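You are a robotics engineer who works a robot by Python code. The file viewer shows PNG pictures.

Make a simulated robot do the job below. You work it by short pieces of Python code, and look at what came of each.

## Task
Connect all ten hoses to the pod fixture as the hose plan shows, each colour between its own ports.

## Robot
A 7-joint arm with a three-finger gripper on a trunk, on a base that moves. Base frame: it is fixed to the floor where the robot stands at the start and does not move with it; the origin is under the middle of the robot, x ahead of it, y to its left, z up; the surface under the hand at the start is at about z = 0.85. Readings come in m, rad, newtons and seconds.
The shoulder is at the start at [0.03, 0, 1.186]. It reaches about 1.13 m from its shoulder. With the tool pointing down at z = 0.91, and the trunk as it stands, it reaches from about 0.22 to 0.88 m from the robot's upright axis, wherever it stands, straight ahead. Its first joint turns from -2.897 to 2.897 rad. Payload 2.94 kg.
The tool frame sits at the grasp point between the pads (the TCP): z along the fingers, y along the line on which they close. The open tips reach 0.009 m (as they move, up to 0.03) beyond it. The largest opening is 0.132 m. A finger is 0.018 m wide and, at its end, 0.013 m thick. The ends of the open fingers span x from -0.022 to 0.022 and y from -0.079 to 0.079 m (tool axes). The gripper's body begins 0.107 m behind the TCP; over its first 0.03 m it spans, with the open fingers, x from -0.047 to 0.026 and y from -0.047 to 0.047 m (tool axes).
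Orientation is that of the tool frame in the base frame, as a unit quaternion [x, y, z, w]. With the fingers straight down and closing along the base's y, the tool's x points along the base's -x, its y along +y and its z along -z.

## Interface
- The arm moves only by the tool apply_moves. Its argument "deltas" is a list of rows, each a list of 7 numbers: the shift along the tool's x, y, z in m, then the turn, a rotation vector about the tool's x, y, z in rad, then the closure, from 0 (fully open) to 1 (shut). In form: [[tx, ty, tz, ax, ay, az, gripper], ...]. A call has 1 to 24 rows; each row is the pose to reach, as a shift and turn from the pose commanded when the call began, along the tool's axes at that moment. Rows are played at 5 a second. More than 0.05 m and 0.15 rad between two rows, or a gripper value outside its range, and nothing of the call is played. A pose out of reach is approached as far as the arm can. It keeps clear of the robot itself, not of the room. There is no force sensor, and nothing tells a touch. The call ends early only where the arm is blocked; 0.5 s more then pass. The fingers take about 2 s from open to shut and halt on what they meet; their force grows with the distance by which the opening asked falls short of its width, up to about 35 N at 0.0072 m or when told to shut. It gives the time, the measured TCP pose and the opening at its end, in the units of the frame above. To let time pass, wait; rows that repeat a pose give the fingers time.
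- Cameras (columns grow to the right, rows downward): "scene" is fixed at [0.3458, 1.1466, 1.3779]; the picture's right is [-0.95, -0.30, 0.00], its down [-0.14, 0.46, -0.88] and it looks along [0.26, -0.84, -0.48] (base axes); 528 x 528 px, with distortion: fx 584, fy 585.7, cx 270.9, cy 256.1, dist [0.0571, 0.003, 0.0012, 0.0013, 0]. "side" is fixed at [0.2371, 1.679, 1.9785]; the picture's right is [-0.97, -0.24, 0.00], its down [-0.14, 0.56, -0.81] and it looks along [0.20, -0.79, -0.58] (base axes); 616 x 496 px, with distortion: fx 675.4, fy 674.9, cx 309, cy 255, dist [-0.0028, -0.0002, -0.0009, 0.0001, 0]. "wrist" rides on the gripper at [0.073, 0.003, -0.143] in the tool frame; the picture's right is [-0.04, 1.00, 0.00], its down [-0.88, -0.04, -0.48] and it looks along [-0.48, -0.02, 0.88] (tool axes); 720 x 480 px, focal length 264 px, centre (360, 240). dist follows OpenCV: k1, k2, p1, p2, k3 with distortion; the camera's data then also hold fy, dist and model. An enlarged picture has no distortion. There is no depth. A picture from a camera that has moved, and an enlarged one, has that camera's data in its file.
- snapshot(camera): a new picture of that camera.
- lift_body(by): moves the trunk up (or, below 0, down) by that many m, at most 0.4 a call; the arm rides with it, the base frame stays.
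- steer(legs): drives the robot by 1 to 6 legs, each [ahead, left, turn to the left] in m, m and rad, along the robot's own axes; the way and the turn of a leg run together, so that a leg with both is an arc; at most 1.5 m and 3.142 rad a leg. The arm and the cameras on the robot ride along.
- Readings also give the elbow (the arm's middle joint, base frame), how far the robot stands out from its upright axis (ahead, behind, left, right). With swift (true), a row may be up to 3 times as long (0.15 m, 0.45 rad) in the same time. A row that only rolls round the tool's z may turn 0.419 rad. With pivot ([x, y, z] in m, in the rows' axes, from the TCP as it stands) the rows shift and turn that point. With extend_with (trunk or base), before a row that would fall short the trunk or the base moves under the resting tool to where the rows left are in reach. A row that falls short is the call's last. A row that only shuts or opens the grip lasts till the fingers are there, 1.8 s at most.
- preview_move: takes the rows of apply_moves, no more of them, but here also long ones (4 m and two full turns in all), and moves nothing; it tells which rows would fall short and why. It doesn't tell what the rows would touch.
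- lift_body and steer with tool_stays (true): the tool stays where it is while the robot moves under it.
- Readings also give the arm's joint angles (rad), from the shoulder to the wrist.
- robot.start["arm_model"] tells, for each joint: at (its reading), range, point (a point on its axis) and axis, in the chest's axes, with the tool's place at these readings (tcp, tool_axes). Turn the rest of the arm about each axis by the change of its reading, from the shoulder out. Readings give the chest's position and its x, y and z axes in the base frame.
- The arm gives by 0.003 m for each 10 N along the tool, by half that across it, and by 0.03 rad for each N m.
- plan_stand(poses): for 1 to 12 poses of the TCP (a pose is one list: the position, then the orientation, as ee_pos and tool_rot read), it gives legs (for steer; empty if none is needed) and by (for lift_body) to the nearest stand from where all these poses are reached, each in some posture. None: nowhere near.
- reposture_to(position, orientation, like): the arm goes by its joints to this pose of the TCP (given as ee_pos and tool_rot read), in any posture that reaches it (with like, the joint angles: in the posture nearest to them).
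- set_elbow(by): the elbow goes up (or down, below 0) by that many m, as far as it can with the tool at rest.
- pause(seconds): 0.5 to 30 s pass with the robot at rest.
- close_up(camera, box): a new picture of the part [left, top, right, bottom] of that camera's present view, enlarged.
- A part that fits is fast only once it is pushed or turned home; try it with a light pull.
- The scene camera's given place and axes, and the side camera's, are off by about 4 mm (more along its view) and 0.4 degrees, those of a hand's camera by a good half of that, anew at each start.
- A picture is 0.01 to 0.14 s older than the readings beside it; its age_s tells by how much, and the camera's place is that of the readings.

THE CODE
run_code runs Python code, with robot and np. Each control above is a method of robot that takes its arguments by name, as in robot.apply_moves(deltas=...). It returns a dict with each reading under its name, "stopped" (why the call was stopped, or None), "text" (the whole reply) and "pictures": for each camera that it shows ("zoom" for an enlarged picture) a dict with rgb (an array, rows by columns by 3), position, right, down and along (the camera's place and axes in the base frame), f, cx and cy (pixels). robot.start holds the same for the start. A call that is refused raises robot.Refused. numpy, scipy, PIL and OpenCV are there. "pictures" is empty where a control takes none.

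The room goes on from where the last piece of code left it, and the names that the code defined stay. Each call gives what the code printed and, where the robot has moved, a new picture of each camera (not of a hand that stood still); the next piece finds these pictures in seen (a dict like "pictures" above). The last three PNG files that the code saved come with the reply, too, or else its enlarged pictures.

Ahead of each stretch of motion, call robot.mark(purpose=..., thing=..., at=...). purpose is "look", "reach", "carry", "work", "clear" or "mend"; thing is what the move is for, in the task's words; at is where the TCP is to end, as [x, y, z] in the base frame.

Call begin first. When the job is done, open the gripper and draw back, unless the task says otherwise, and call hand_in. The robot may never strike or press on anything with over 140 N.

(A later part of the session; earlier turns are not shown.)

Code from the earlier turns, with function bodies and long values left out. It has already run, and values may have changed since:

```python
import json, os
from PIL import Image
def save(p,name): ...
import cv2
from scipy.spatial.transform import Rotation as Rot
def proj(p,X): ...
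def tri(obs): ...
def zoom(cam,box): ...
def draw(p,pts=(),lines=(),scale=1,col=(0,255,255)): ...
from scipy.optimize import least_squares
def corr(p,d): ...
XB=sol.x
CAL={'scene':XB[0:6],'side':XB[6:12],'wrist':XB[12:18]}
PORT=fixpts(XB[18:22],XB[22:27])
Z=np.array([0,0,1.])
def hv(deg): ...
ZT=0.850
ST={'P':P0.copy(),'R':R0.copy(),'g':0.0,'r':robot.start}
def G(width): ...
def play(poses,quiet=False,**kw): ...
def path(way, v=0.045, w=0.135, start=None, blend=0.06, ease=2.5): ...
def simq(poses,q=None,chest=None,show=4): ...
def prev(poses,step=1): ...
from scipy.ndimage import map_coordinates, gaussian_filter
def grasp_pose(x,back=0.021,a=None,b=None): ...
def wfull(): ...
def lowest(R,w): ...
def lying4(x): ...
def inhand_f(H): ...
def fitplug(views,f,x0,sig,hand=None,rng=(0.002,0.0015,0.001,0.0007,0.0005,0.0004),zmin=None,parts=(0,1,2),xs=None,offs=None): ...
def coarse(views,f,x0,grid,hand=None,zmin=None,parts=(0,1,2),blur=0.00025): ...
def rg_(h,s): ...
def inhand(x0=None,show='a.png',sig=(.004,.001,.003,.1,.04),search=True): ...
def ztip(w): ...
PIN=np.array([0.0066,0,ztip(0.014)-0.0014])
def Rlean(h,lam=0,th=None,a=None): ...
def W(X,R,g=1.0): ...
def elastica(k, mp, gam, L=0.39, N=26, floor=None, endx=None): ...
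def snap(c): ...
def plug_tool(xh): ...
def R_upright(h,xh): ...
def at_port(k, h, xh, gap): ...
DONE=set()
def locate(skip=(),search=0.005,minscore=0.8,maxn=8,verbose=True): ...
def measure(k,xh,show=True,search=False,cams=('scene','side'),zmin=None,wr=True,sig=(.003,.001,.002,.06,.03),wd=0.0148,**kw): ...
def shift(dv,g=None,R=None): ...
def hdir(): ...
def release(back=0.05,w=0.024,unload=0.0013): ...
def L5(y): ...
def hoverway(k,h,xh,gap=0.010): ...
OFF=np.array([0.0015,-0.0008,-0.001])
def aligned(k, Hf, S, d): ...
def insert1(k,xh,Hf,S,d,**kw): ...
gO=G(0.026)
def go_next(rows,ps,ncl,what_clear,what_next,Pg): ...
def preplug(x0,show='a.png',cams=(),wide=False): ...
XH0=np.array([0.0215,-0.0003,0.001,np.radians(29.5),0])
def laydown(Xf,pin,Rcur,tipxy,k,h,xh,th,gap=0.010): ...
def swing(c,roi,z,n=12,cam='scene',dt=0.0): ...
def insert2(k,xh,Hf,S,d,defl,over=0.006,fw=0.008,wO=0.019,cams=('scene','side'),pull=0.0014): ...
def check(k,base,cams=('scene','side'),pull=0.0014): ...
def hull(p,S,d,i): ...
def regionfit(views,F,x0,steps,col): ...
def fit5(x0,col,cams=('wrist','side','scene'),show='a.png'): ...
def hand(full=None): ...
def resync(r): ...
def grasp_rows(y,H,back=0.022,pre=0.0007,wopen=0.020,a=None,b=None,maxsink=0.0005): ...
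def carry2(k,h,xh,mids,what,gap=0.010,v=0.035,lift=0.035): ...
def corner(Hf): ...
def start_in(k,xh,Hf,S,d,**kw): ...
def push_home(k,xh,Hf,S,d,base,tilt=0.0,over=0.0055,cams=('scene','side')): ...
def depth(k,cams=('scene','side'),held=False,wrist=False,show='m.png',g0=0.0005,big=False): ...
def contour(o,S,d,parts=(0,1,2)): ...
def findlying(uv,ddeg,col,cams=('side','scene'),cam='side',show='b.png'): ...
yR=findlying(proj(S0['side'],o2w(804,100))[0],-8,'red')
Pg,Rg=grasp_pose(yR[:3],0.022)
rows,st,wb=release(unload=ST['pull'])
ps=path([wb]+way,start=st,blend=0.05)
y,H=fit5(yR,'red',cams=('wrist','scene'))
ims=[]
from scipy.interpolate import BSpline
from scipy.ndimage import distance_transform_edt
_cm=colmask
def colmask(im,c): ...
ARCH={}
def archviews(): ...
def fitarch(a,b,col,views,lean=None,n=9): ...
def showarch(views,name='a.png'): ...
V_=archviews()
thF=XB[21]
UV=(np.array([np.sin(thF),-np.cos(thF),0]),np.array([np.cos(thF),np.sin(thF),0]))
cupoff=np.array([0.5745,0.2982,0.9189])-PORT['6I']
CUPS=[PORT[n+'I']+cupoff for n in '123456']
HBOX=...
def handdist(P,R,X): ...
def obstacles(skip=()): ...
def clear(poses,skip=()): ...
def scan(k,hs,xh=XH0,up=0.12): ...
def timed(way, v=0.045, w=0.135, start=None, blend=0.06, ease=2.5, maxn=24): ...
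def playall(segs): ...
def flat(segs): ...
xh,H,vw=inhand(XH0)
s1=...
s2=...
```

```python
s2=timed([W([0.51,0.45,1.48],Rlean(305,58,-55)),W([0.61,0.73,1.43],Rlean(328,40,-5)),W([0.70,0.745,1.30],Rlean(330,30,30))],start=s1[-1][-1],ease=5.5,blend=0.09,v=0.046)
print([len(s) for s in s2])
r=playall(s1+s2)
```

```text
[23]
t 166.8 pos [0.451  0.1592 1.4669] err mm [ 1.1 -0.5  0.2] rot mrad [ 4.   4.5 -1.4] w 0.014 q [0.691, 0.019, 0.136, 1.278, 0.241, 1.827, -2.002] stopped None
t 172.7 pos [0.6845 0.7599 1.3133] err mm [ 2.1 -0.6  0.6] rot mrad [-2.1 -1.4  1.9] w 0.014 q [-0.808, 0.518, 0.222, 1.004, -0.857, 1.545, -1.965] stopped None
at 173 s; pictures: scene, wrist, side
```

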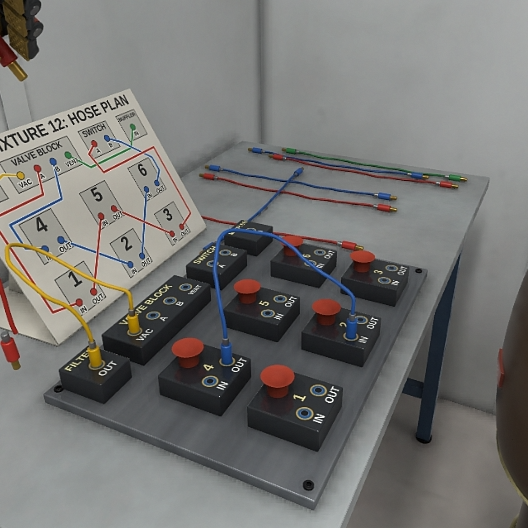

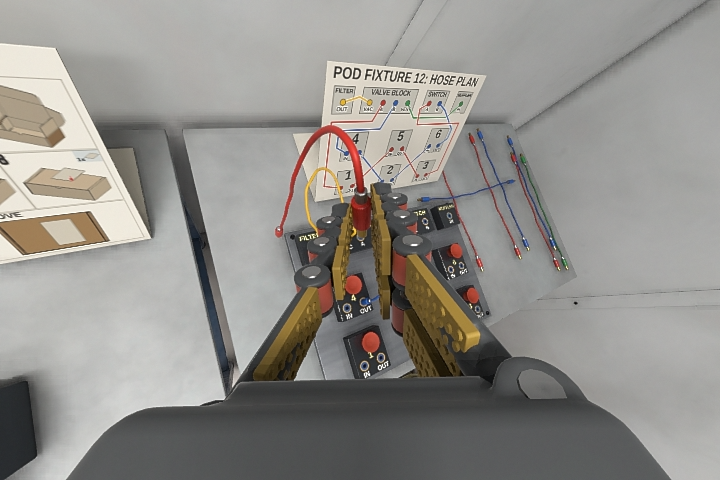

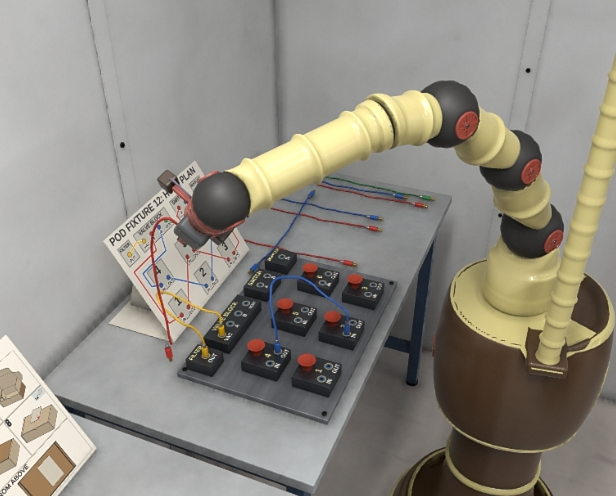

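```python
f,H=wfull(); pin=H[0]+H[1]@PIN; zb=pin[2]-0.341
o=swing('red',(145,330,195,380),zb,cam='side')
print(tri([(snap('side'),(169,354)),(f,(279,232))]), zb)
```

```text
[[0.781, 0.758], [0.775, 0.753], [0.768, 0.745], [0.769, 0.741], [0.769, 0.742], [0.773, 0.745], [0.774, 0.746], [0.774, 0.746], [0.774, 0.746], [0.774, 0.746], [0.774, 0.746], [0.774, 0.746]]
mean [0.7732 0.7465 0.9603] half range [0.0063 0.0081 0.    ]
(array([0.7827, 0.7207, 0.9534]), [0.003260647121732696, 0.0032606471217325934]) 0.9602967064735854
at 178 s; pictures: a.png
```

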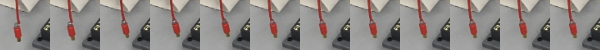

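```python
way=laydown(np.array([0.777,0.745,0.957]),pin,ST['R'],(0.757,0.782),'1O',-35,xh,30)
sg=timed(way,ease=3.5,blend=0.04,v=0.034); print([len(s) for s in sg],clear(flat(sg))); simq(flat(sg),show=6)
r=playall(sg)
xh,Hf,S,d=measure('1O',xh)
```

```text
[19] {'cups': 21}
0 [0.6809 0.7631 1.309 ] [-0.81  0.53  0.22  1.   -0.85  1.54 -1.96] 
6 [0.6092 0.7606 1.1928] [-0.9   0.36  0.43  1.29 -0.91  1.35 -1.54] 
12 [0.4903 0.6755 1.0635] [-1.02  0.09  0.75  1.7  -1.14  1.16 -0.8 ] 
18 [0.4325 0.6341 0.9493] [-1.11  0.15  0.98  1.73 -1.27  1.11 -0.31] 
t 182.4 pos [0.4335 0.6349 0.9493] err mm [1.  0.8 0. ] rot mrad [0.  5.6 4.3] w 0.014 q [-1.108, 0.187, 0.92, 1.773, -1.279, 1.107, -0.3] stopped None
1O [-0.2  0.4] 0.7; 1I [0.1 0.4] 0.26; 4I [-0.8  0.6] 0.96; 2O [-0.1  0.7] 0.95; 5I [-0.4  0.6] 0.94; 5O [-0.4  0.6] 0.95; VA [-1.2  0.3] 0.55; 3I [-0.2  0.3] 0.95; 
corr mm [-0.  -0.6  0.6] mrad [ 2.2 -0.2  0.6] rms 0.29 5
in hand [21.  -0.3  1. ] [29.3 -0.7] res 0.01 293 | tip-port mm [-1.1   0.52 10.29] tilt deg [-0.6  0.6]
at 184 s; pictures: scene, wrist, side, m.png
```

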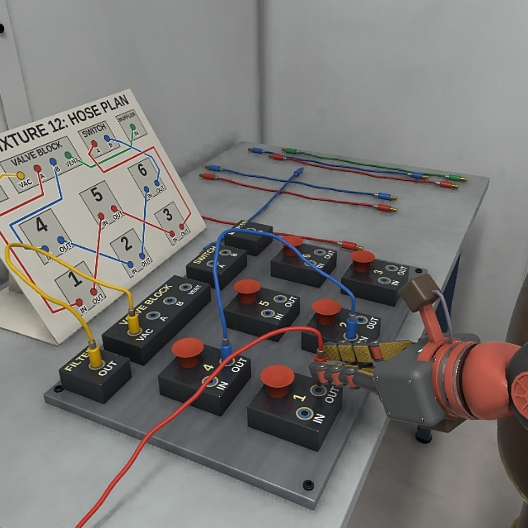

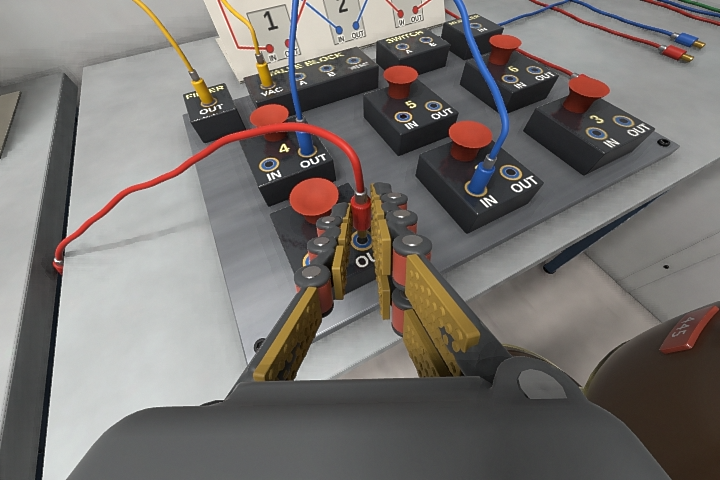

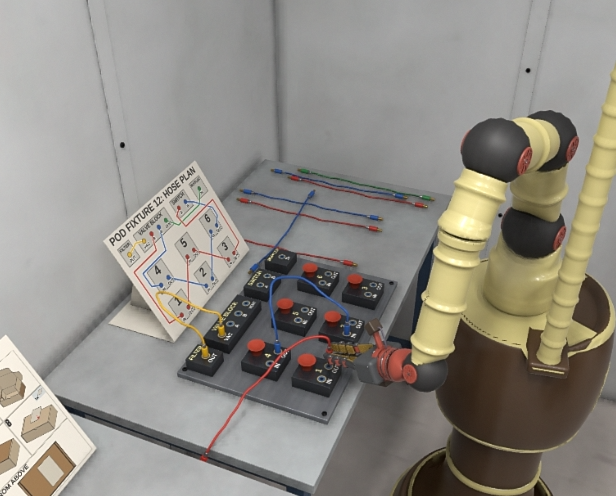

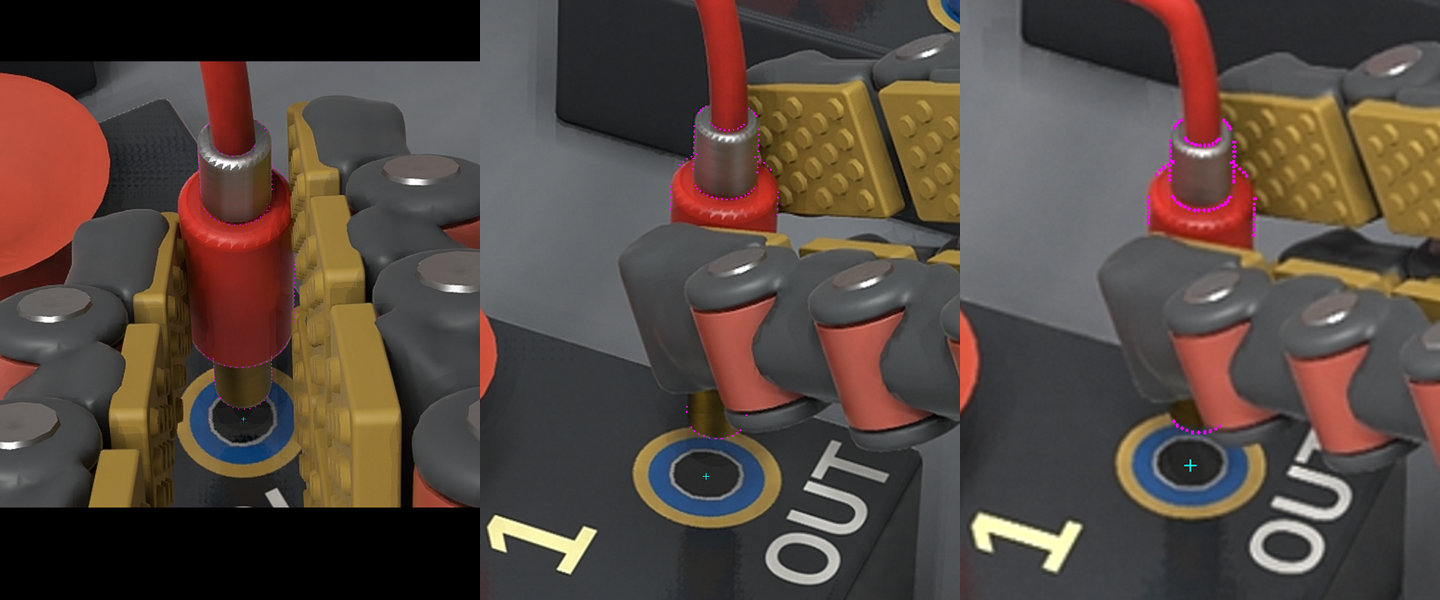

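```python
save(zoom('side',[160,410,260,490]),'a.png'); save(zoom('wrist',[10,210,130,290]),'b.png')
f,H=wfull(); print(tri([(snap('side'),(205,457)),(f,(58,265))]))
```

```text
(array([0.654 , 0.8773, 0.8387]), [0.00038662505084619496, 0.00038662505084595687])
at 189 s; pictures: a.png, b.png
```

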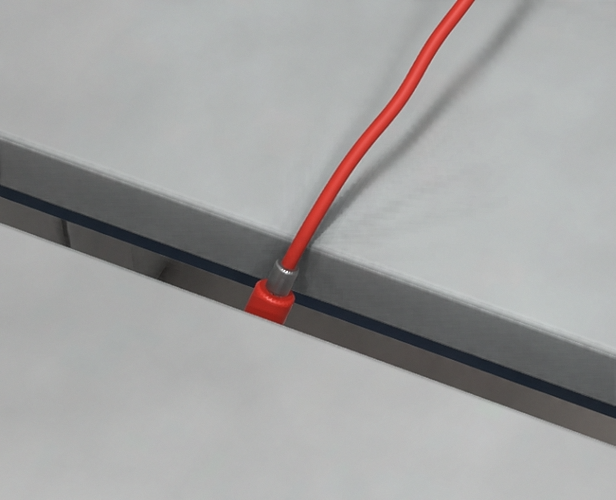

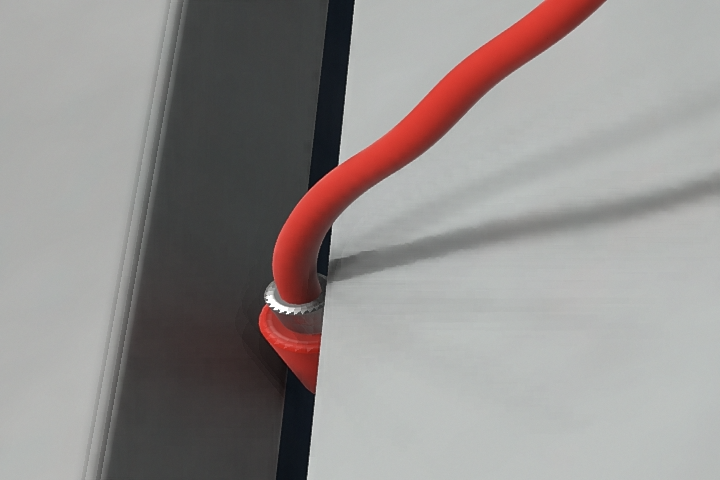

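```python
tipxy=np.array([0.785,0.76,ZT]); u=(PORT['1O']-tipxy)*[1,1,0]; u/=np.linalg.norm(u); th=np.degrees(np.arctan2(-u[1],-u[0])); print(th)
robot.mark(purpose='mend',thing='lift the free red plug back onto the table',at=[float(v) for v in W(tipxy+u*0.075+Z*0.365,Rlean(-35,30,th))[0]])
Rl=Rlean(-35,30,35)
sg=timed([shift([0,0,0.03]),W([0.53,0.71,1.10],Rlean(-35,18,45)),W([0.59,0.81,1.23],Rlean(-35,30,45)),W([0.61,0.81,1.29],Rl),W([0.707,0.755,1.27],Rl)],ease=4,blend=0.05,v=0.036)
print([len(s) for s in sg]); r=playall(sg)
f,H=wfull(); pin=H[0]+H[1]@PIN; zb=pin[2]-0.343
o=swing('red',(140,335,195,400),zb,cam='side')
```

```text
22.937925801197164
[20]
t 193.8 pos [0.6894 0.7709 1.2795] err mm [-0.5 -1.6 -1.1] rot mrad [-0.2  1.1  1.6] w 0.014 q [-0.829, 0.634, 0.185, 0.979, -0.922, 1.602, -1.876] stopped None
[[0.795, 0.776], [0.797, 0.764], [0.793, 0.74], [0.781, 0.727], [0.763, 0.736], [0.76, 0.747], [0.76, 0.77], [0.77, 0.786], [0.777, 0.79], [0.789, 0.787], [0.793, 0.781], [0.793, 0.763]]
mean [0.7809 0.7638 0.927 ] half range [0.0185 0.0315 0.    ]
at 195 s; pictures: scene, wrist, side, a.png
```

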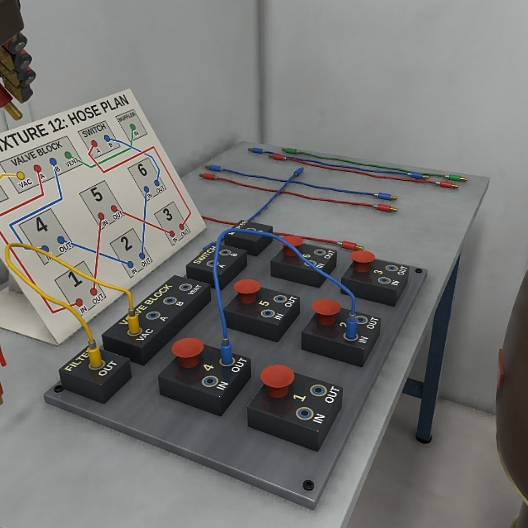

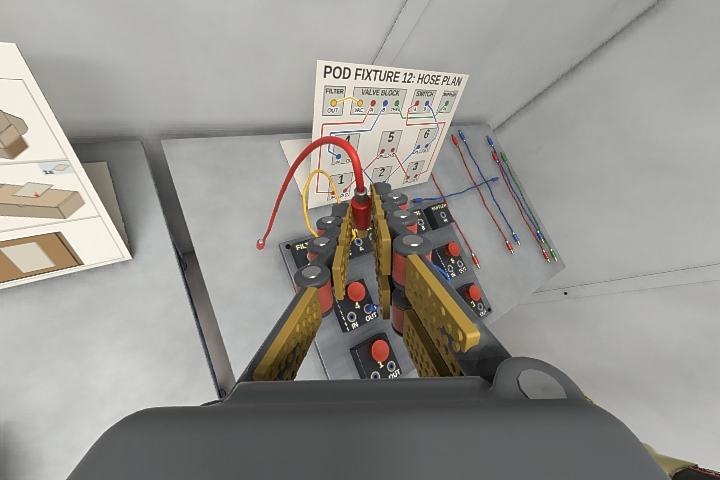

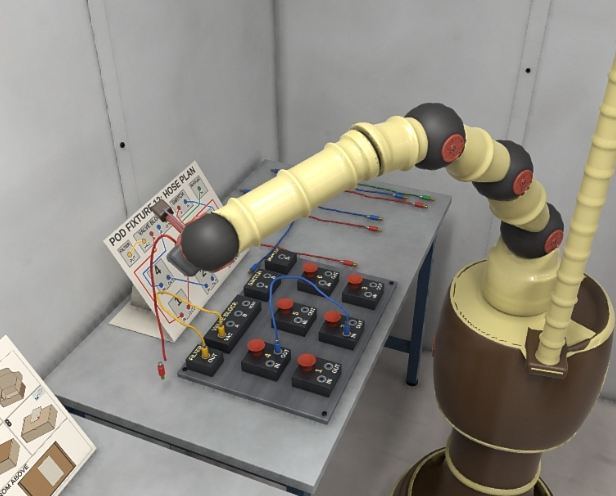

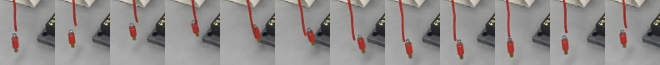

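```python
r=robot.pause(seconds=7); ST['r']=r
o=swing('red',(140,335,195,400),zb,cam='side')
Xf=np.array([o[:,0].mean(),o[:,1].mean(),zb]); hang=(Xf-pin)*[1,1,0]; Hh=pin[2]-(zb-0.028)
def trail(tipxy,hang,Hh,k,h,xh,lam=30,L=0.378):
    T=np.r_[tipxy[:2],ZT]; u=(PORT[k]-T)*[1,1,0]; Dp=np.linalg.norm(u); u/=Dp; th=np.degrees(np.arctan2(-u[1],-u[0])); a=np.degrees(xh[3])
    p1=T-hang+Z*(Hh-0.004); way=[W(p1+Z*0.02,ST['R']),W(p1,ST['R'])]
    for D,l in((0.17,lam),(0.26,lam),(0.325,lam*0.7)):
        if D<Dp-0.01: way.append(W(T+u*D+Z*np.sqrt(L*L-D*D),Rlean(h,l,th,a=a)))
    return way
robot.mark(purpose='carry',thing='red hose to pod 1 OUT',at=[float(v) for v in at_port('1O',-35,xh,0)[0]])
way=trail(tipxy,hang,Hh,'1O',-35,xh)
sg=timed(way,ease=3,blend=0.03,v=0.03); r=playall(sg)
```

```text
[[0.775, 0.762], [0.776, 0.761], [0.775, 0.762], [0.776, 0.761], [0.775, 0.762], [0.775, 0.762], [0.776, 0.761], [0.776, 0.761], [0.775, 0.762], [0.775, 0.762], [0.775, 0.762], [0.775, 0.762]]
mean [0.7757 0.7616 0.927 ] half range [0.0004 0.0003 0.    ]
t 211.5 pos [0.4698 0.649  1.0534] err mm [ 2.1 -0.4 -1. ] rot mrad [-1.7  0.1  0.3] w 0.014 q [-0.984, 0.127, 0.649, 1.772, -0.981, 1.147, -1.03] stopped None
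at 211 s; pictures: scene, wrist, side, a.png
```

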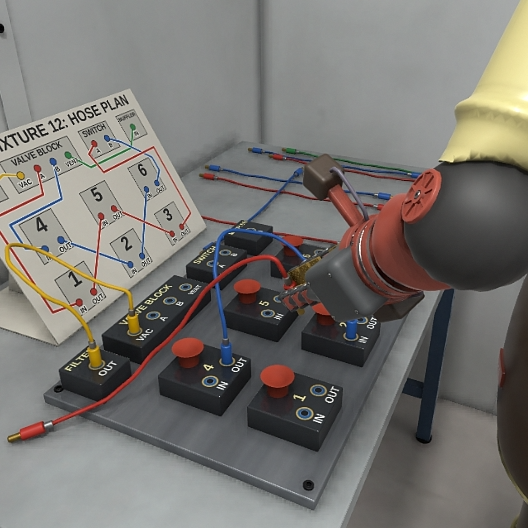

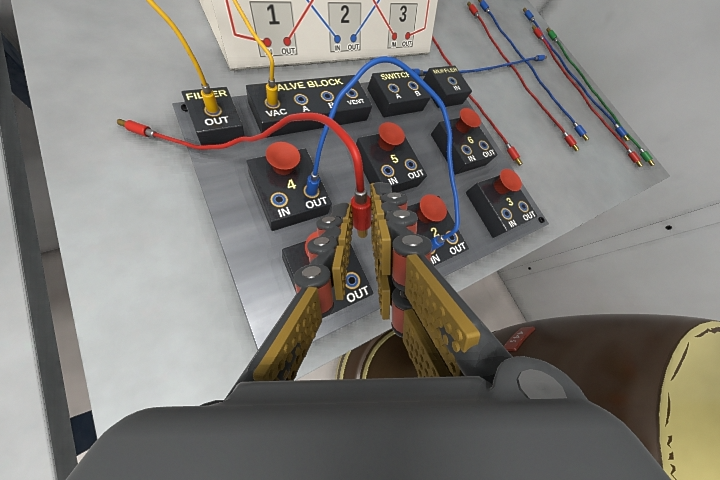

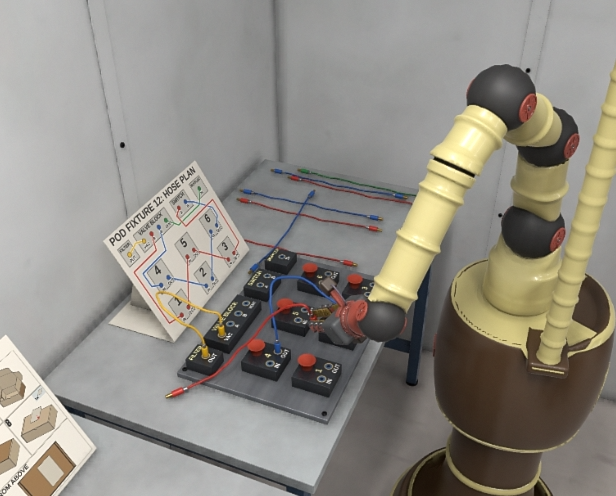

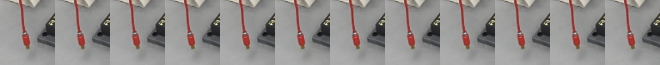

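```python
hw=hoverway('1O',-35,xh)
r=playall(timed(hw,ease=2.5,blend=0.03,v=0.025))
xh,Hf,S,d=measure('1O',xh)
```

```text
t 213.6 pos [0.4324 0.6322 0.9486] err mm [-0.2 -1.8 -0.2] rot mrad [ 1.4 -2.   0.4] w 0.014 q [-1.112, 0.195, 0.923, 1.768, -1.283, 1.117, -0.288] stopped None
1O [ 0.4 -0. ] 0.69; 1I [ 0.6 -0.1] 0.29; 4I [ 0.7 -0.3] 0.95; 2O [ 0.4 -0.5] 0.95; 5I [ 0.8 -0.7] 0.93; 5O [ 0.8 -0.9] 0.94; VA [ 1.5 -1.2] 0.57; 3I [ 0.2 -1.2] 0.95; 
corr mm [-0.3 -0.1 -0.1] mrad [1.8 0.9 1.1] rms 0.16 5
in hand [21.  -0.3  1.3] [28.8 -0.3] res 0.06 290 | tip-port mm [-1.08 -1.1   9.3 ] tilt deg [-0.6  0.2]
at 214 s; pictures: scene, wrist, side, m.png
```

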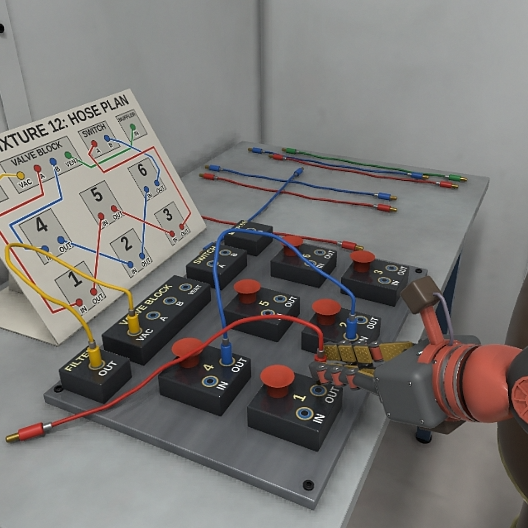

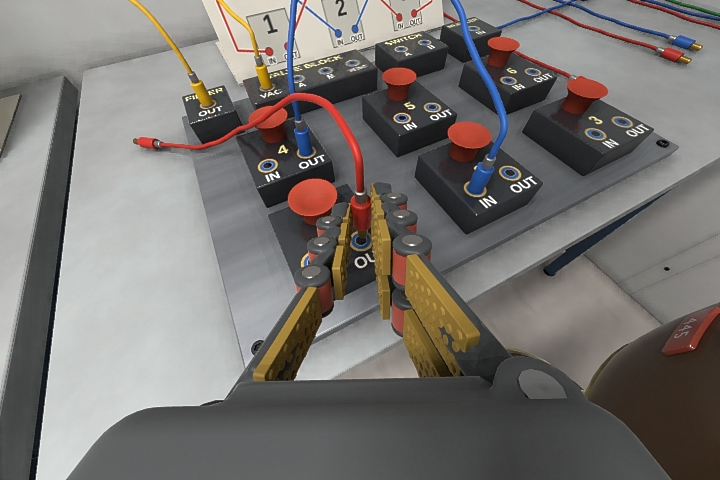

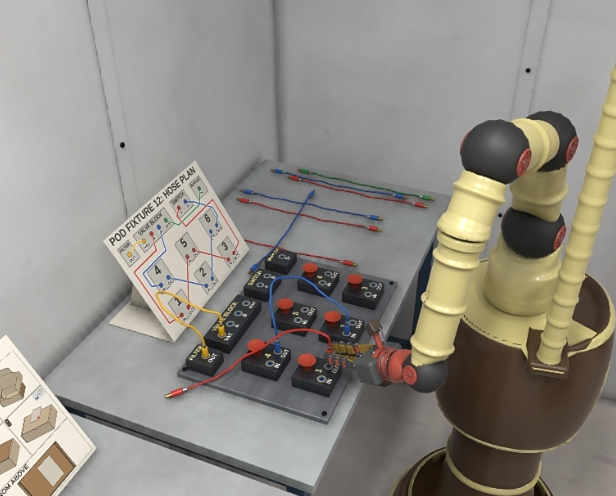

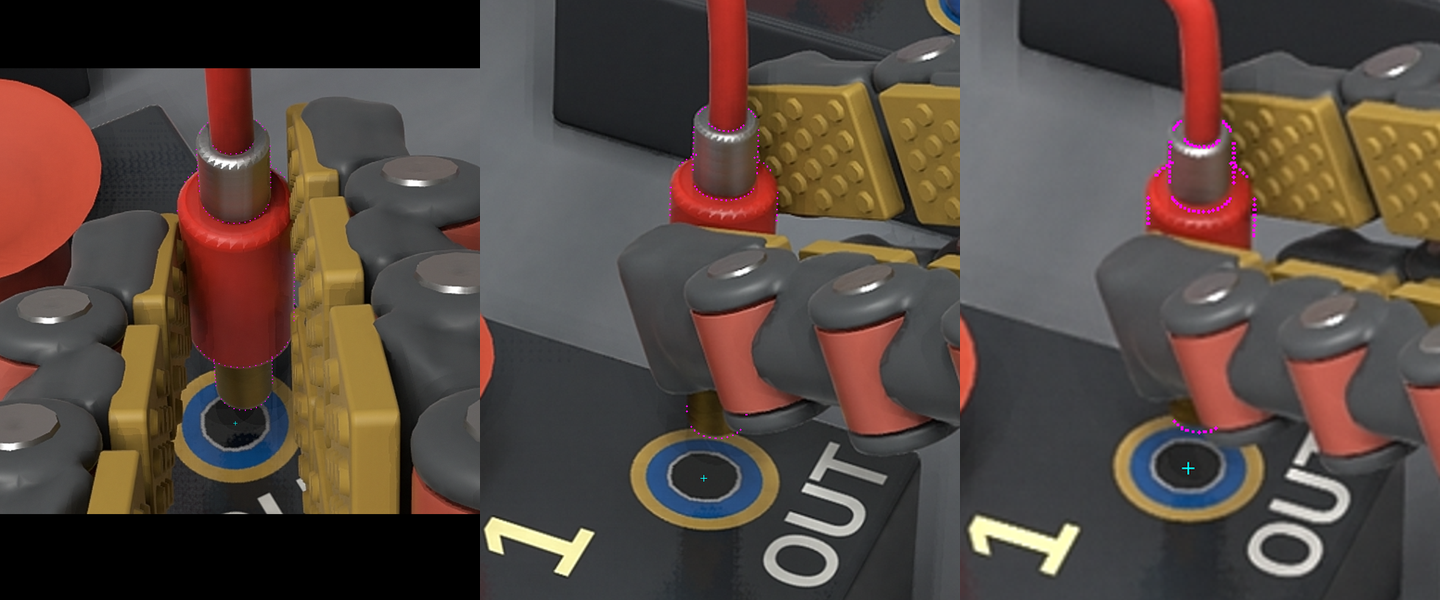

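```python
def seat(k,xh,Hf,S,d,base,over=0.006,fw=0.008,wO=0.019,cams=('scene','side'),wr=True):
    df=Hf[0][2]-ST['P'][2]-base
    go=corner(Hf)-0.0013+0.0007
    if go>0.001:
        play([shift(-Z*z) for z in np.linspace(0,go,3)[1:]],quiet=True)
        xh,Hf,S,d=measure(k,xh,verbose=False,show=False,cams=cams); df=Hf[0][2]-ST['P'][2]-base
    print('stage 1: arm gives %.1f mm, corner %.1f mm'%(df*1e3,corner(Hf)*1e3))
    if S[2]-0.897>0.0095: raise RuntimeError('too shallow to let go')
    rem=S[2]-0.897-0.0002; up=max(rem+0.0028-corner(Hf),0); u=Z*max(df,0); dv=Z*up+hdir()*fw; gq=G(wO)
    play([shift(u,1.0),shift(u,gq),shift(u+0.5*dv,gq),shift(u+dv,gq),shift(u+dv,1.0)]+[shift(u+dv-Z*z,1.0) for z in np.linspace(0,rem+over,5)[1:]])
    return check(k,base,cams,pull=0.0016)
def insert(k,xh,Hf,S,d,cams=('scene','side'),**kw):
    res1=start_in(k,xh,Hf,S,d,cams=cams,show=False); return seat(k,*res1,cams=cams,**kw)
insert('1O',xh,Hf,S,d)
```

```text
t 215.0 pos [0.4331 0.6355 0.9347] err mm [-0.   0.2  1. ] rot mrad [-2.8 -0.2 -3.3] w 0.014 q [-1.115, 0.236, 0.937, 1.737, -1.292, 1.124, -0.264] stopped None

corr mm [-0.  -0.1  0.5] mrad [2.2 0.5 3.3] rms 0.27 5
in hand [20.9 -0.3  1.2] [28.4 -0.5] res 0.01 254 | tip-port mm [-0.26  0.45 -3.99] tilt deg [-0.2 -0. ]
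corner minus shoulder mm -5.2

corr mm [-0.9 -0.5 -0.1] mrad [2.4 0.8 2. ] rms 0.25 5
in hand [20.9 -0.3  1.2] [28.3 -0.4] res 0.06 246 | tip-port mm [-0.35  0.42 -8.49] tilt deg [-0.2  0. ]
stage 1: arm gives 1.9 mm, corner 1.2 mm
t 219.6 pos [0.4408 0.6308 0.9332] err mm [1.1 0.1 7.1] rot mrad [ -4.4 -10.9  -1.7] w 0.014 q [-1.098, 0.246, 0.942, 1.728, -1.312, 1.126, -0.255] stopped None

corr mm [-0.5 -0.2 -0.9] mrad [2.6 2.1 0.9] rms 0.26 5
1O shoulder gap mm 0.03 at [-0.1  0.2] tilt [-0.2 -1.5] res 0.02 115
pressed: arm gives 6.4 mm, finger corner 3.2 mm
t 220.2 pos [0.4405 0.6304 0.9319] err mm [ 0.8 -0.3 -2.2] rot mrad [ 0.4  4.5 -1.9] w 0.014 q [-1.093, 0.232, 0.939, 1.738, -1.311, 1.112, -0.264] stopped None

corr mm [-0.3 -0.6  0.2] mrad [4.  2.7 1.7] rms 0.35 5
1O shoulder gap mm -0.10 at [0.  0.1] tilt [-1.3 -1.1] res 0.03 113
pulled: arm gives 1.2 mm, hand rose 0.4 mm
at 220 s; pictures: scene, wrist, side, m.png
```

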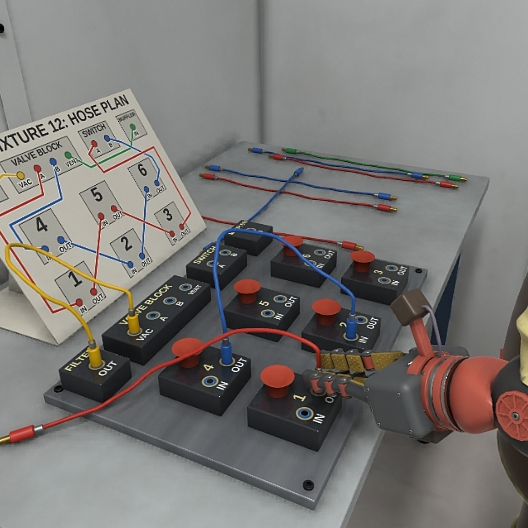

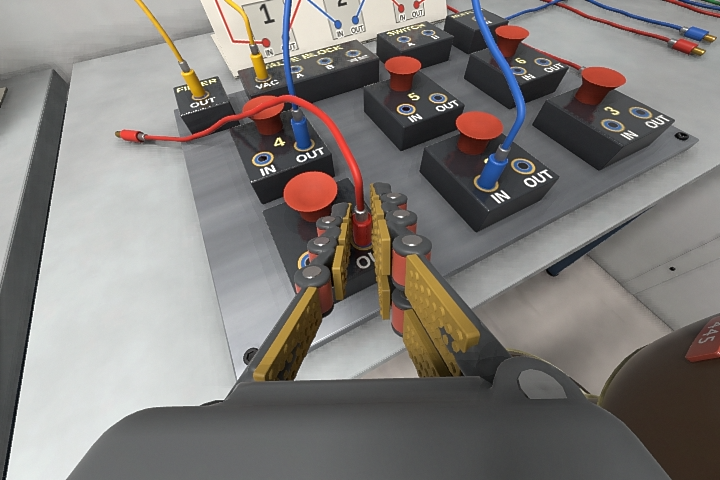

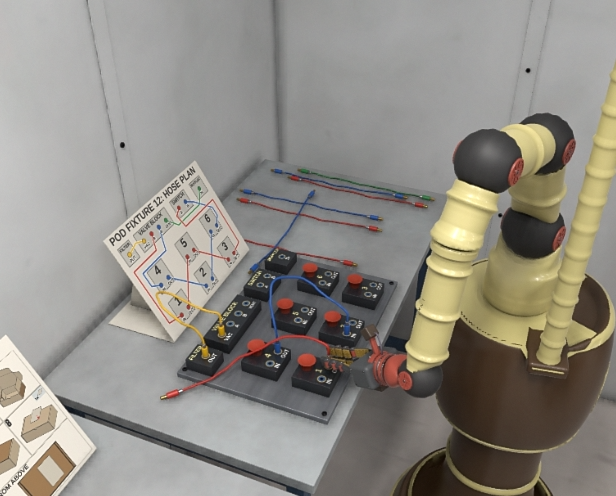

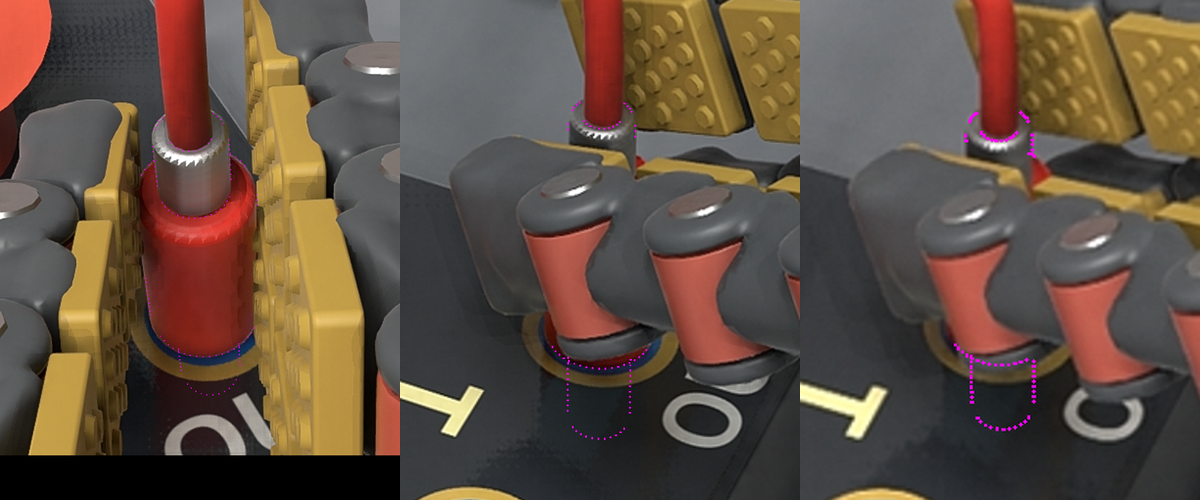

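```python
DONE.add('1O')
yR=findlying((173,393),42,'red')
Pg,Rg=grasp_pose(yR[:3],0.022)
rows,st,wb=release(unload=ST['pull'])
dz_=np.degrees(yR[2])+180-360
way=[W([0.41,0.68,1.04],Rlean(-45,15),gO),W([0.55,0.74,1.10],Rlean(-95,58),gO),(Pg-0.13*Rg[:,2]+Z*0.01,Rg,gO),(Pg-0.04*Rg[:,2],Rg,gO)]
sg=timed([wb]+way,start=st,blend=0.04); ps=flat(sg); print([len(s) for s in sg],clear(ps[3:]),clear([(Pg,Rg,1)])); simq(ps)
```

```text
plug [0.7784 0.7486] 38.4 table dz 0.4 mm, incline 3.7 deg res 0.00 336
[14, 14] {'F-VAC': 0, 'plugF': 10, '4O-2I': 38} {'F-VAC': 0, 'plugF': 10, 'cups': 39}
0 [0.4338 0.6348 0.9375] [-1.11  0.23  0.93  1.74 -1.3   1.12 -0.27] 
4 [0.3966 0.6947 1.0493] [-1.12  0.06  0.68  1.77 -0.84  1.12 -0.65] 
8 [0.4643 0.7193 1.086 ] [-0.88  0.11  0.56  1.6  -0.49  1.07 -0.78] 
12 [0.5281 0.7401 1.1153] [-0.68  0.2   0.47  1.44 -0.15  1.08 -0.85] 
16 [0.567  0.7408 1.1146] [-0.58  0.24  0.46  1.39  0.02  1.04 -0.84] 
20 [0.6566 0.7045 1.0542] [-0.37  0.29  0.54  1.38  0.37  0.75 -0.87] 
24 [0.74   0.6823 0.9825] [-0.24  0.41  0.66  1.27  0.86  0.55 -1.05] 
27 [0.7588 0.715  0.9157] [-0.29  0.56  0.68  1.15  0.92  0.5  -1.08]
at 220 s; pictures: b.png
```

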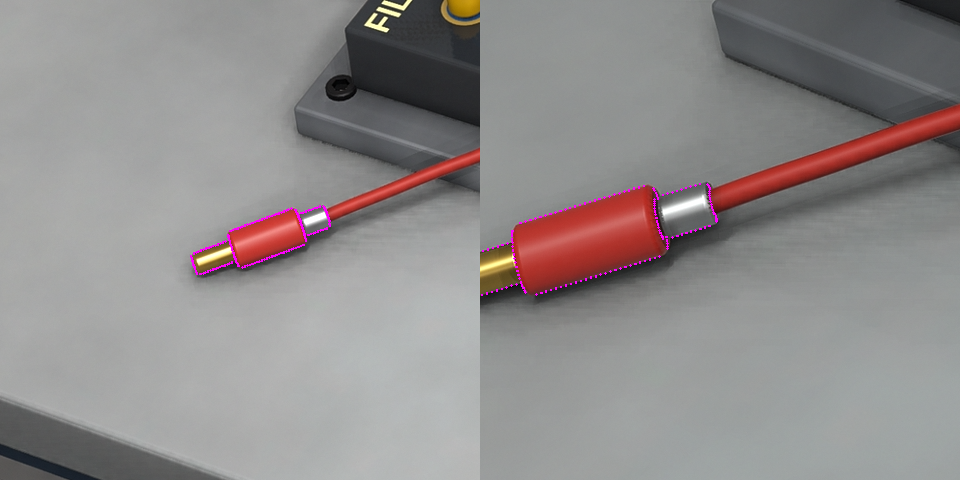

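```python
for a_,b_ in((26,5),(26,0),(26,-4),(22,0)):
    Pg,Rg=grasp_pose(yR[:3],0.022,a_,b_) if b_>=0 else (None,None)
    if b_<0: continue
    print(a_,b_,clear([(Pg,Rg,1)]),clear([(Pg-t*Rg[:,2],Rg,1) for t in(.02,.04,.08)]),clear([(Pg+t*Z,Rg,1) for t in(.02,.04,.08,.12)]))
```

```text
26 5 {'F-VAC': 0, 'plugF': 20} {'F-VAC': 0, 'plugF': 20} {'F-VAC': 0, 'plugF': 28}
26 0 {'F-VAC': 0, 'plugF': 21} {'F-VAC': 0, 'plugF': 21} {'F-VAC': 1, 'plugF': 30}
22 0 {'F-VAC': 0, 'plugF': 28} {'F-VAC': 1, 'plugF': 28} {'F-VAC': 1, 'plugF': 36}
at 220 s; pictures: none, as the robot has not moved
```

```python
def Rgrasp(ddeg,a,beta):
    d=hv(ddeg); a=np.radians(a); z=d*np.sin(a)-Z*np.cos(a); x=-(Z*np.sin(a)+d*np.cos(a)); y=np.cross(z,x)
    Rb=Rot.from_rotvec(d*np.radians(beta)).as_matrix()
    if ((Rb@y)[2]<0)!=(beta<0): Rb=Rb.T
    return Rb@np.array([x,y,z]).T
Pg,Rg=grasp_pose(yR[:3],0.022,26,0)
way=[W([0.41,0.68,1.04],Rlean(-45,15),gO),W([0.56,0.76,1.09],Rlean(-95,58),gO),(Pg-0.11*Rg[:,2]+0.03*Rg[:,1],Rg,gO),(Pg-0.04*Rg[:,2],Rg,gO)]
ps=path([wb]+way,start=st,blend=0.04,v=0.048,w=0.145); print(len(ps),clear(ps[3:]))
r=go_next(rows,ps,4,'red plug in pod 1 OUT','red hose, second plug',Pg)
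y,H=fit5(yR,'red',cams=('wrist','side'))
```

```text
22 {'F-VAC': 0, 'plugF': 21}
t 222.8 pos [0.3968 0.6848 1.0294] err mm [ 0.2 -0.4  1.3] rot mrad [ 0.3 -4.3  5.1] w 0.0251 q [-1.157, 0.073, 0.733, 1.796, -0.934, 1.119, -0.562] stopped None
t 227.1 pos [0.7546 0.7287 0.9183] err mm [ 1.2 -0.  -0.8] rot mrad [ 0.4  5.6 -1. ] w 0.0257 q [-0.398, 0.524, 0.641, 1.216, 0.368, 0.342, -0.592] stopped None
plug [0.7795 0.7483] 37.0 table dz -0.5 mm, incline 4.9 deg res 0.07 158
at 227 s; pictures: scene, wrist, side, a.png
```

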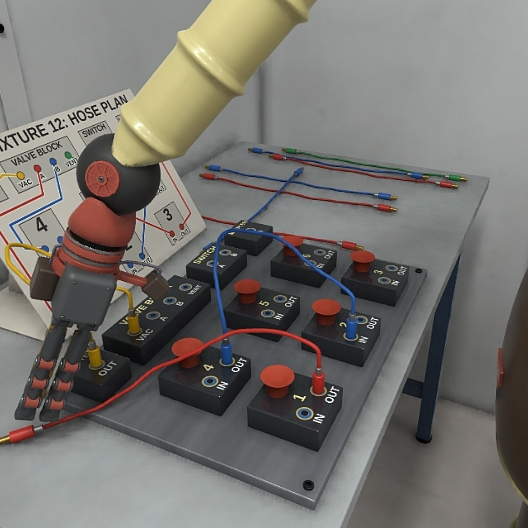

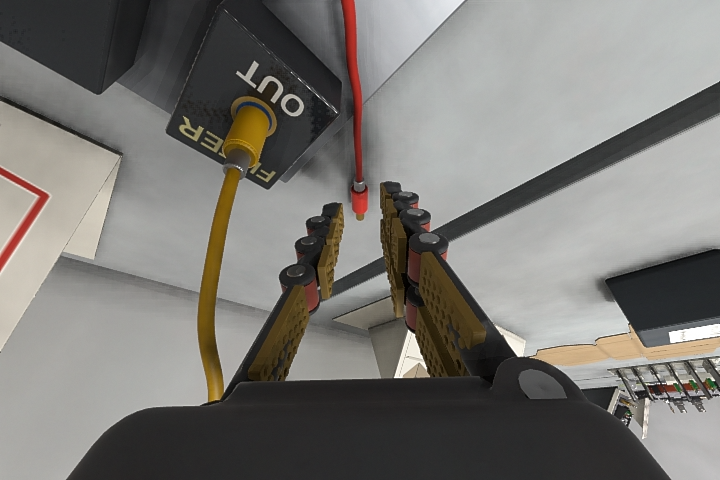

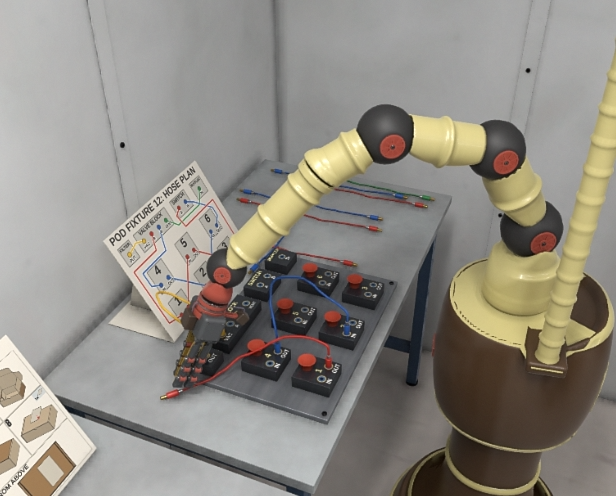

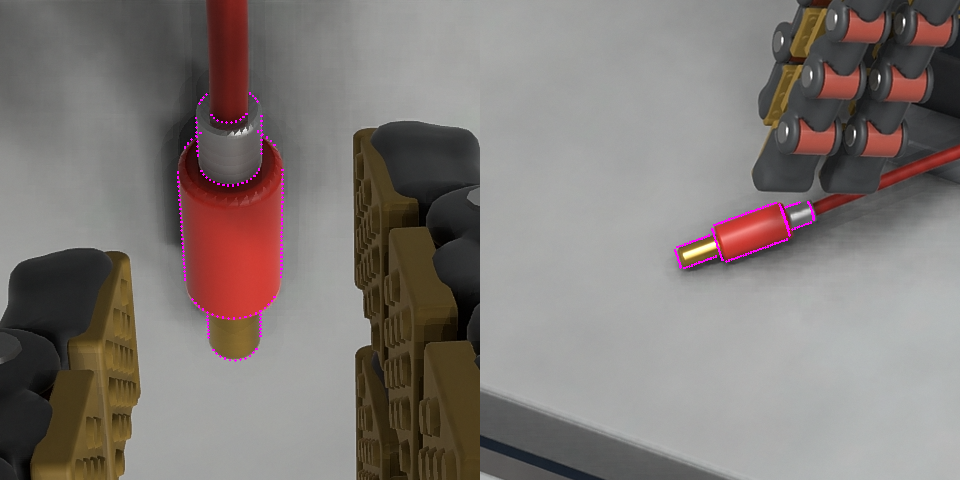

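```python
r=play(grasp_rows(y,H,back=0.0225,a=26,b=0))
xh,H,vw=inhand(np.array([0.022,-0.0003,0.0005,np.radians(30.5),0]))
ah=np.degrees(xh[3]); Ph,Rh,_=at_port('5I',55,xh,0.010); Ph=Ph+OFF; hh=hv(55)
way=[shift([-0.005,0.003,0.04]),W([0.715,0.735,1.0],Rlean(205,75,a=ah)),W([0.62,0.63,1.12],Rlean(160,58,175,a=ah)),W([0.585,0.50,1.125],Rlean(105,35,140,a=ah)),W([0.55,0.415,1.07],Rlean(65,10,115,a=ah)),(Ph-hh*0.05+Z*0.035,Rh,1),(Ph+Z*0.012,Rh,1),(Ph,Rh,1)]
sg=timed(way,ease=2.5,blend=0.03,v=0.036); ps=flat(sg); print([len(s) for s in sg]); simq(ps)
for i in range(0,len(ps),3): print(i,clear([ps[i]]),round(np.linalg.norm(ps[i][0]+ps[i][1]@PIN-PORT['1O']-Z*0.036),3))
prev(sg[0])
```

```text
room -0.1 sink -0.1 up 1.0
t 228.7 pos [0.7701 0.7393 0.8848] err mm [1.3 0.3 0.8] rot mrad [-0.6  4.6  2.3] w 0.0139 q [-0.407, 0.621, 0.62, 1.152, 0.342, 0.323, -0.543] stopped None
in hand mm [22.73 -0.34  1.28] deg [28.5 -0. ] res 0.06 123 sd [0.8 0.  0.7 6.3 2.1]
[17, 17]
0 [0.7679 0.7395 0.8907] [-0.41  0.62  0.62  1.15  0.33  0.32 -0.53] 
4 [0.726  0.7367 1.0041] [-0.46  0.5   0.47  1.25  0.02  0.63 -0.03] 
8 [0.6653 0.6713 1.0937] [-0.37  0.32  0.42  1.37  0.16  0.91  0.22] 
12 [0.6189 0.5943 1.1442] [-0.19  0.17  0.42  1.51  0.37  1.04  0.39] 
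16 [0.6038 0.5418 1.1434] [-0.03  0.11  0.45  1.6   0.56  1.04  0.45] 
20 [0.5886 0.4894 1.1426] [0.13 0.05 0.49 1.7  0.73 1.05 0.51] 
24 [0.5599 0.4321 1.1078] [0.35 0.01 0.59 1.85 1.04 1.04 0.49] 
28 [0.5301 0.4032 1.0433] [0.5  0.03 0.74 1.95 1.37 1.05 0.39] 
32 [0.544  0.4592 0.9556] [0.37 0.17 0.91 1.88 1.71 1.04 0.21] 
33 [0.5452 0.4609 0.9501] [0.37 0.18 0.91 1.87 1.72 1.04 0.2 ] 
0 {'F-VAC': 0, 'plugF': 24} 0.349
3 {'F-VAC': 23} 0.314
6 {} 0.274
9 {} 0.249
12 {} 0.246
15 {} 0.246
18 {} 0.249
21 {} 0.26
24 {} 0.257
27 {} 0.259
30 {'4O-2I': 1, 'cups': 37} 0.197
33 {'cups': 4, '4O-2I': 8} 0.174
every row is in reach
at 229 s; pictures: scene, wrist, side, a.png
```

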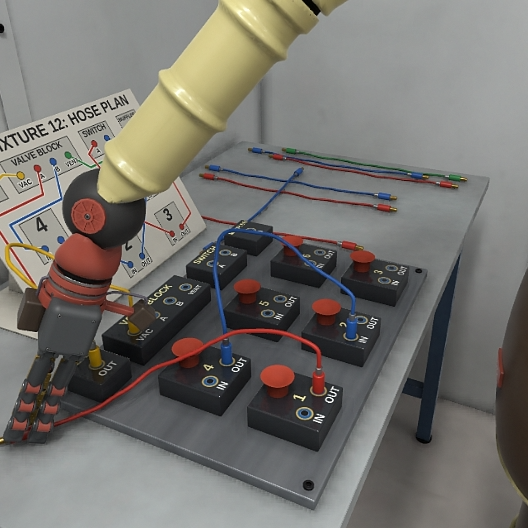

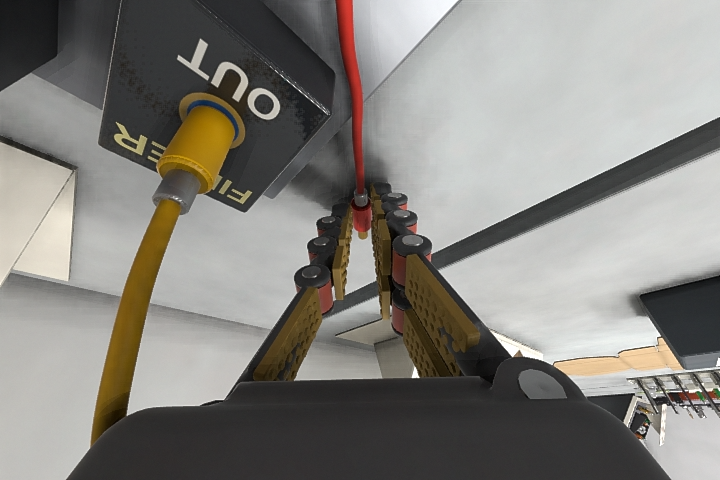

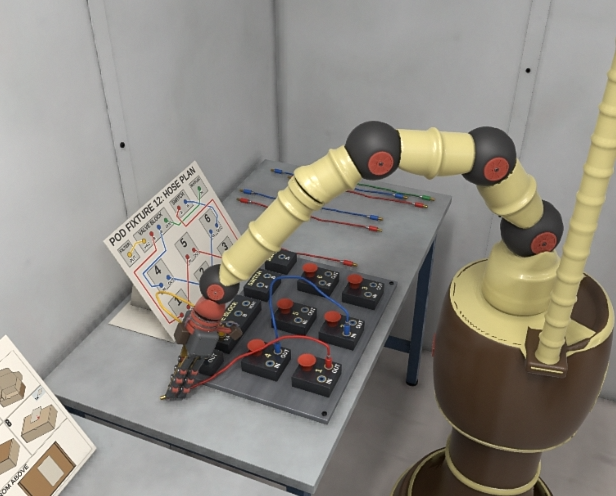

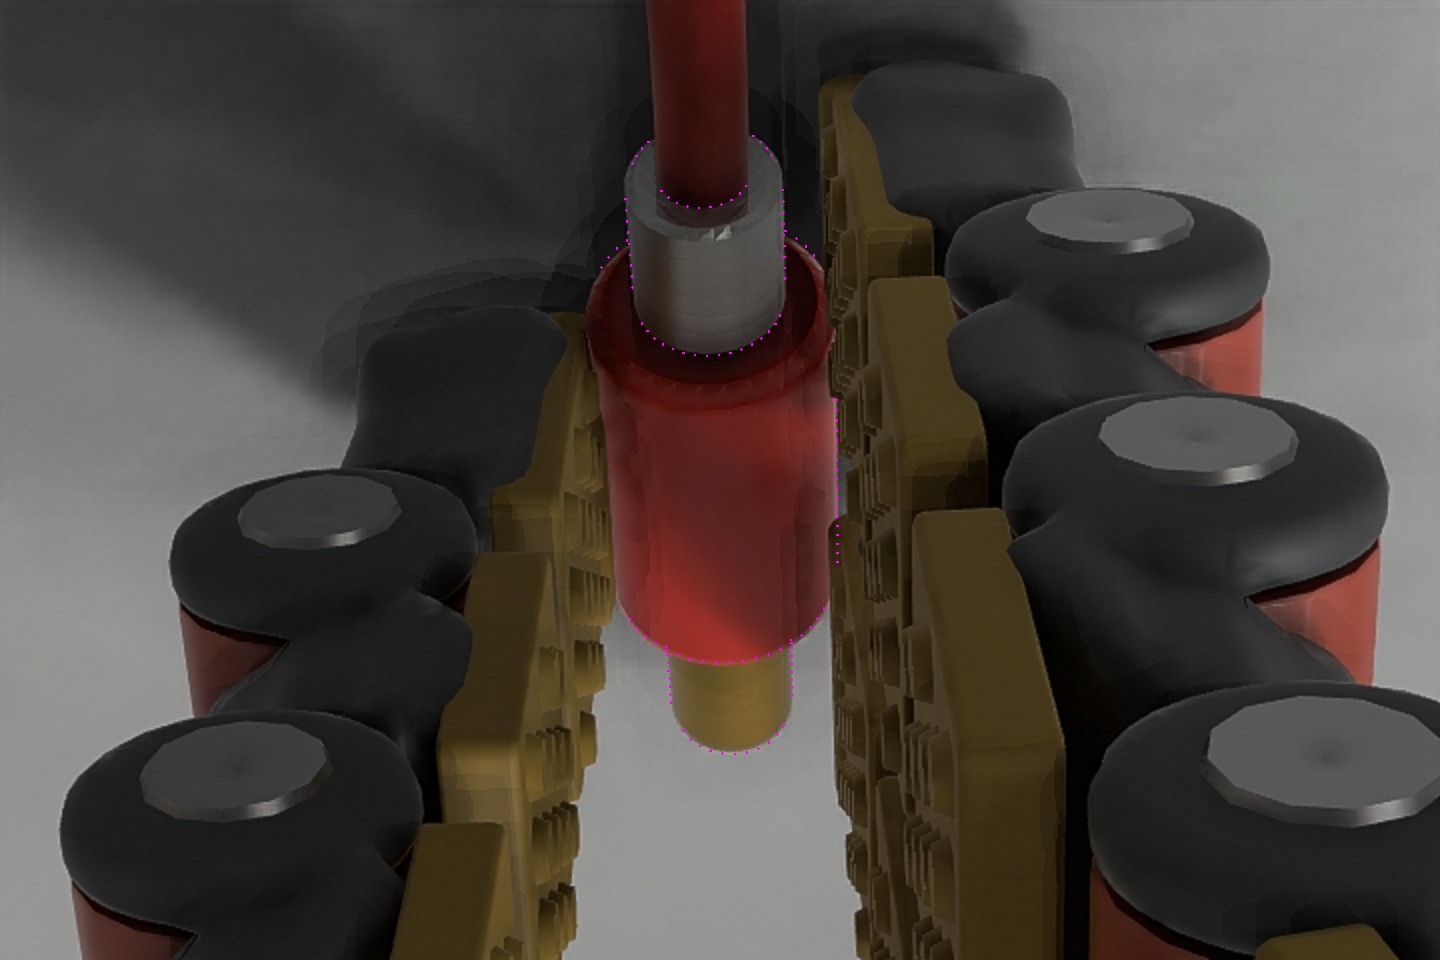

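```python
Ph,Rh,_=at_port('5I',60,xh,0.010); Ph=Ph+OFF
way=[shift([-0.005,0.003,0.04]),W([0.715,0.735,1.0],Rlean(205,75,a=ah)),W([0.62,0.63,1.12],Rlean(160,58,175,a=ah)),W([0.59,0.50,1.125],Rlean(105,35,140,a=ah)),W([0.565,0.405,1.07],Rlean(68,10,115,a=ah)),(Ph-hv(90)*0.06+Z*0.025,Rh,1),(Ph+Z*0.010,Rh,1),(Ph,Rh,1)]
sg=timed(way,ease=2.5,blend=0.025,v=0.036); ps=flat(sg); print([len(s) for s in sg],clear(ps[8:]))
robot.mark(purpose='carry',thing='red hose to pod 5 IN',at=[float(v) for v in Ph])
r=playall(sg)
xh,Hf,S,d=measure('5I',xh)
```

```text
[17, 17] {'cups': 3, '4O-2I': 8}
t 232.6 pos [0.6068 0.5411 1.1431] err mm [ 0.1 -0.9 -0.3] rot mrad [-4.5  4.5  4.1] w 0.0139 q [-0.035, 0.105, 0.464, 1.588, 0.548, 1.049, 0.459] stopped None
t 237.3 pos [0.5476 0.4585 0.95  ] err mm [ 0.4 -1.1 -0.1] rot mrad [0.2 0.1 0.9] w 0.0139 q [0.377, 0.213, 0.881, 1.833, 1.597, 1.054, 0.243] stopped None
5I [-0.2  0.8] 0.74; 5O [-0.4  0.9] 0.23; 2O [-0.1  1.2] 0.97; VENT [0.2 0.2] 0.96; VB [0.5 0.4] 0.95; 4I [0.5 1.3] 0.63; VA [0.8 0.5] 0.96; SA [-0.3  0.2] 0.96; 
corr mm [-0.  -0.5 -0.3] mrad [-2.7 -0.2  3.1] rms 0.27 5
in hand [22.7 -0.2  1.5] [28.4  0.6] res 0.01 423 | tip-port mm [ 0.15 -1.83  9.56] tilt deg [ 0.5 -0.6]
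at 237 s; pictures: scene, wrist, side, m.png
```

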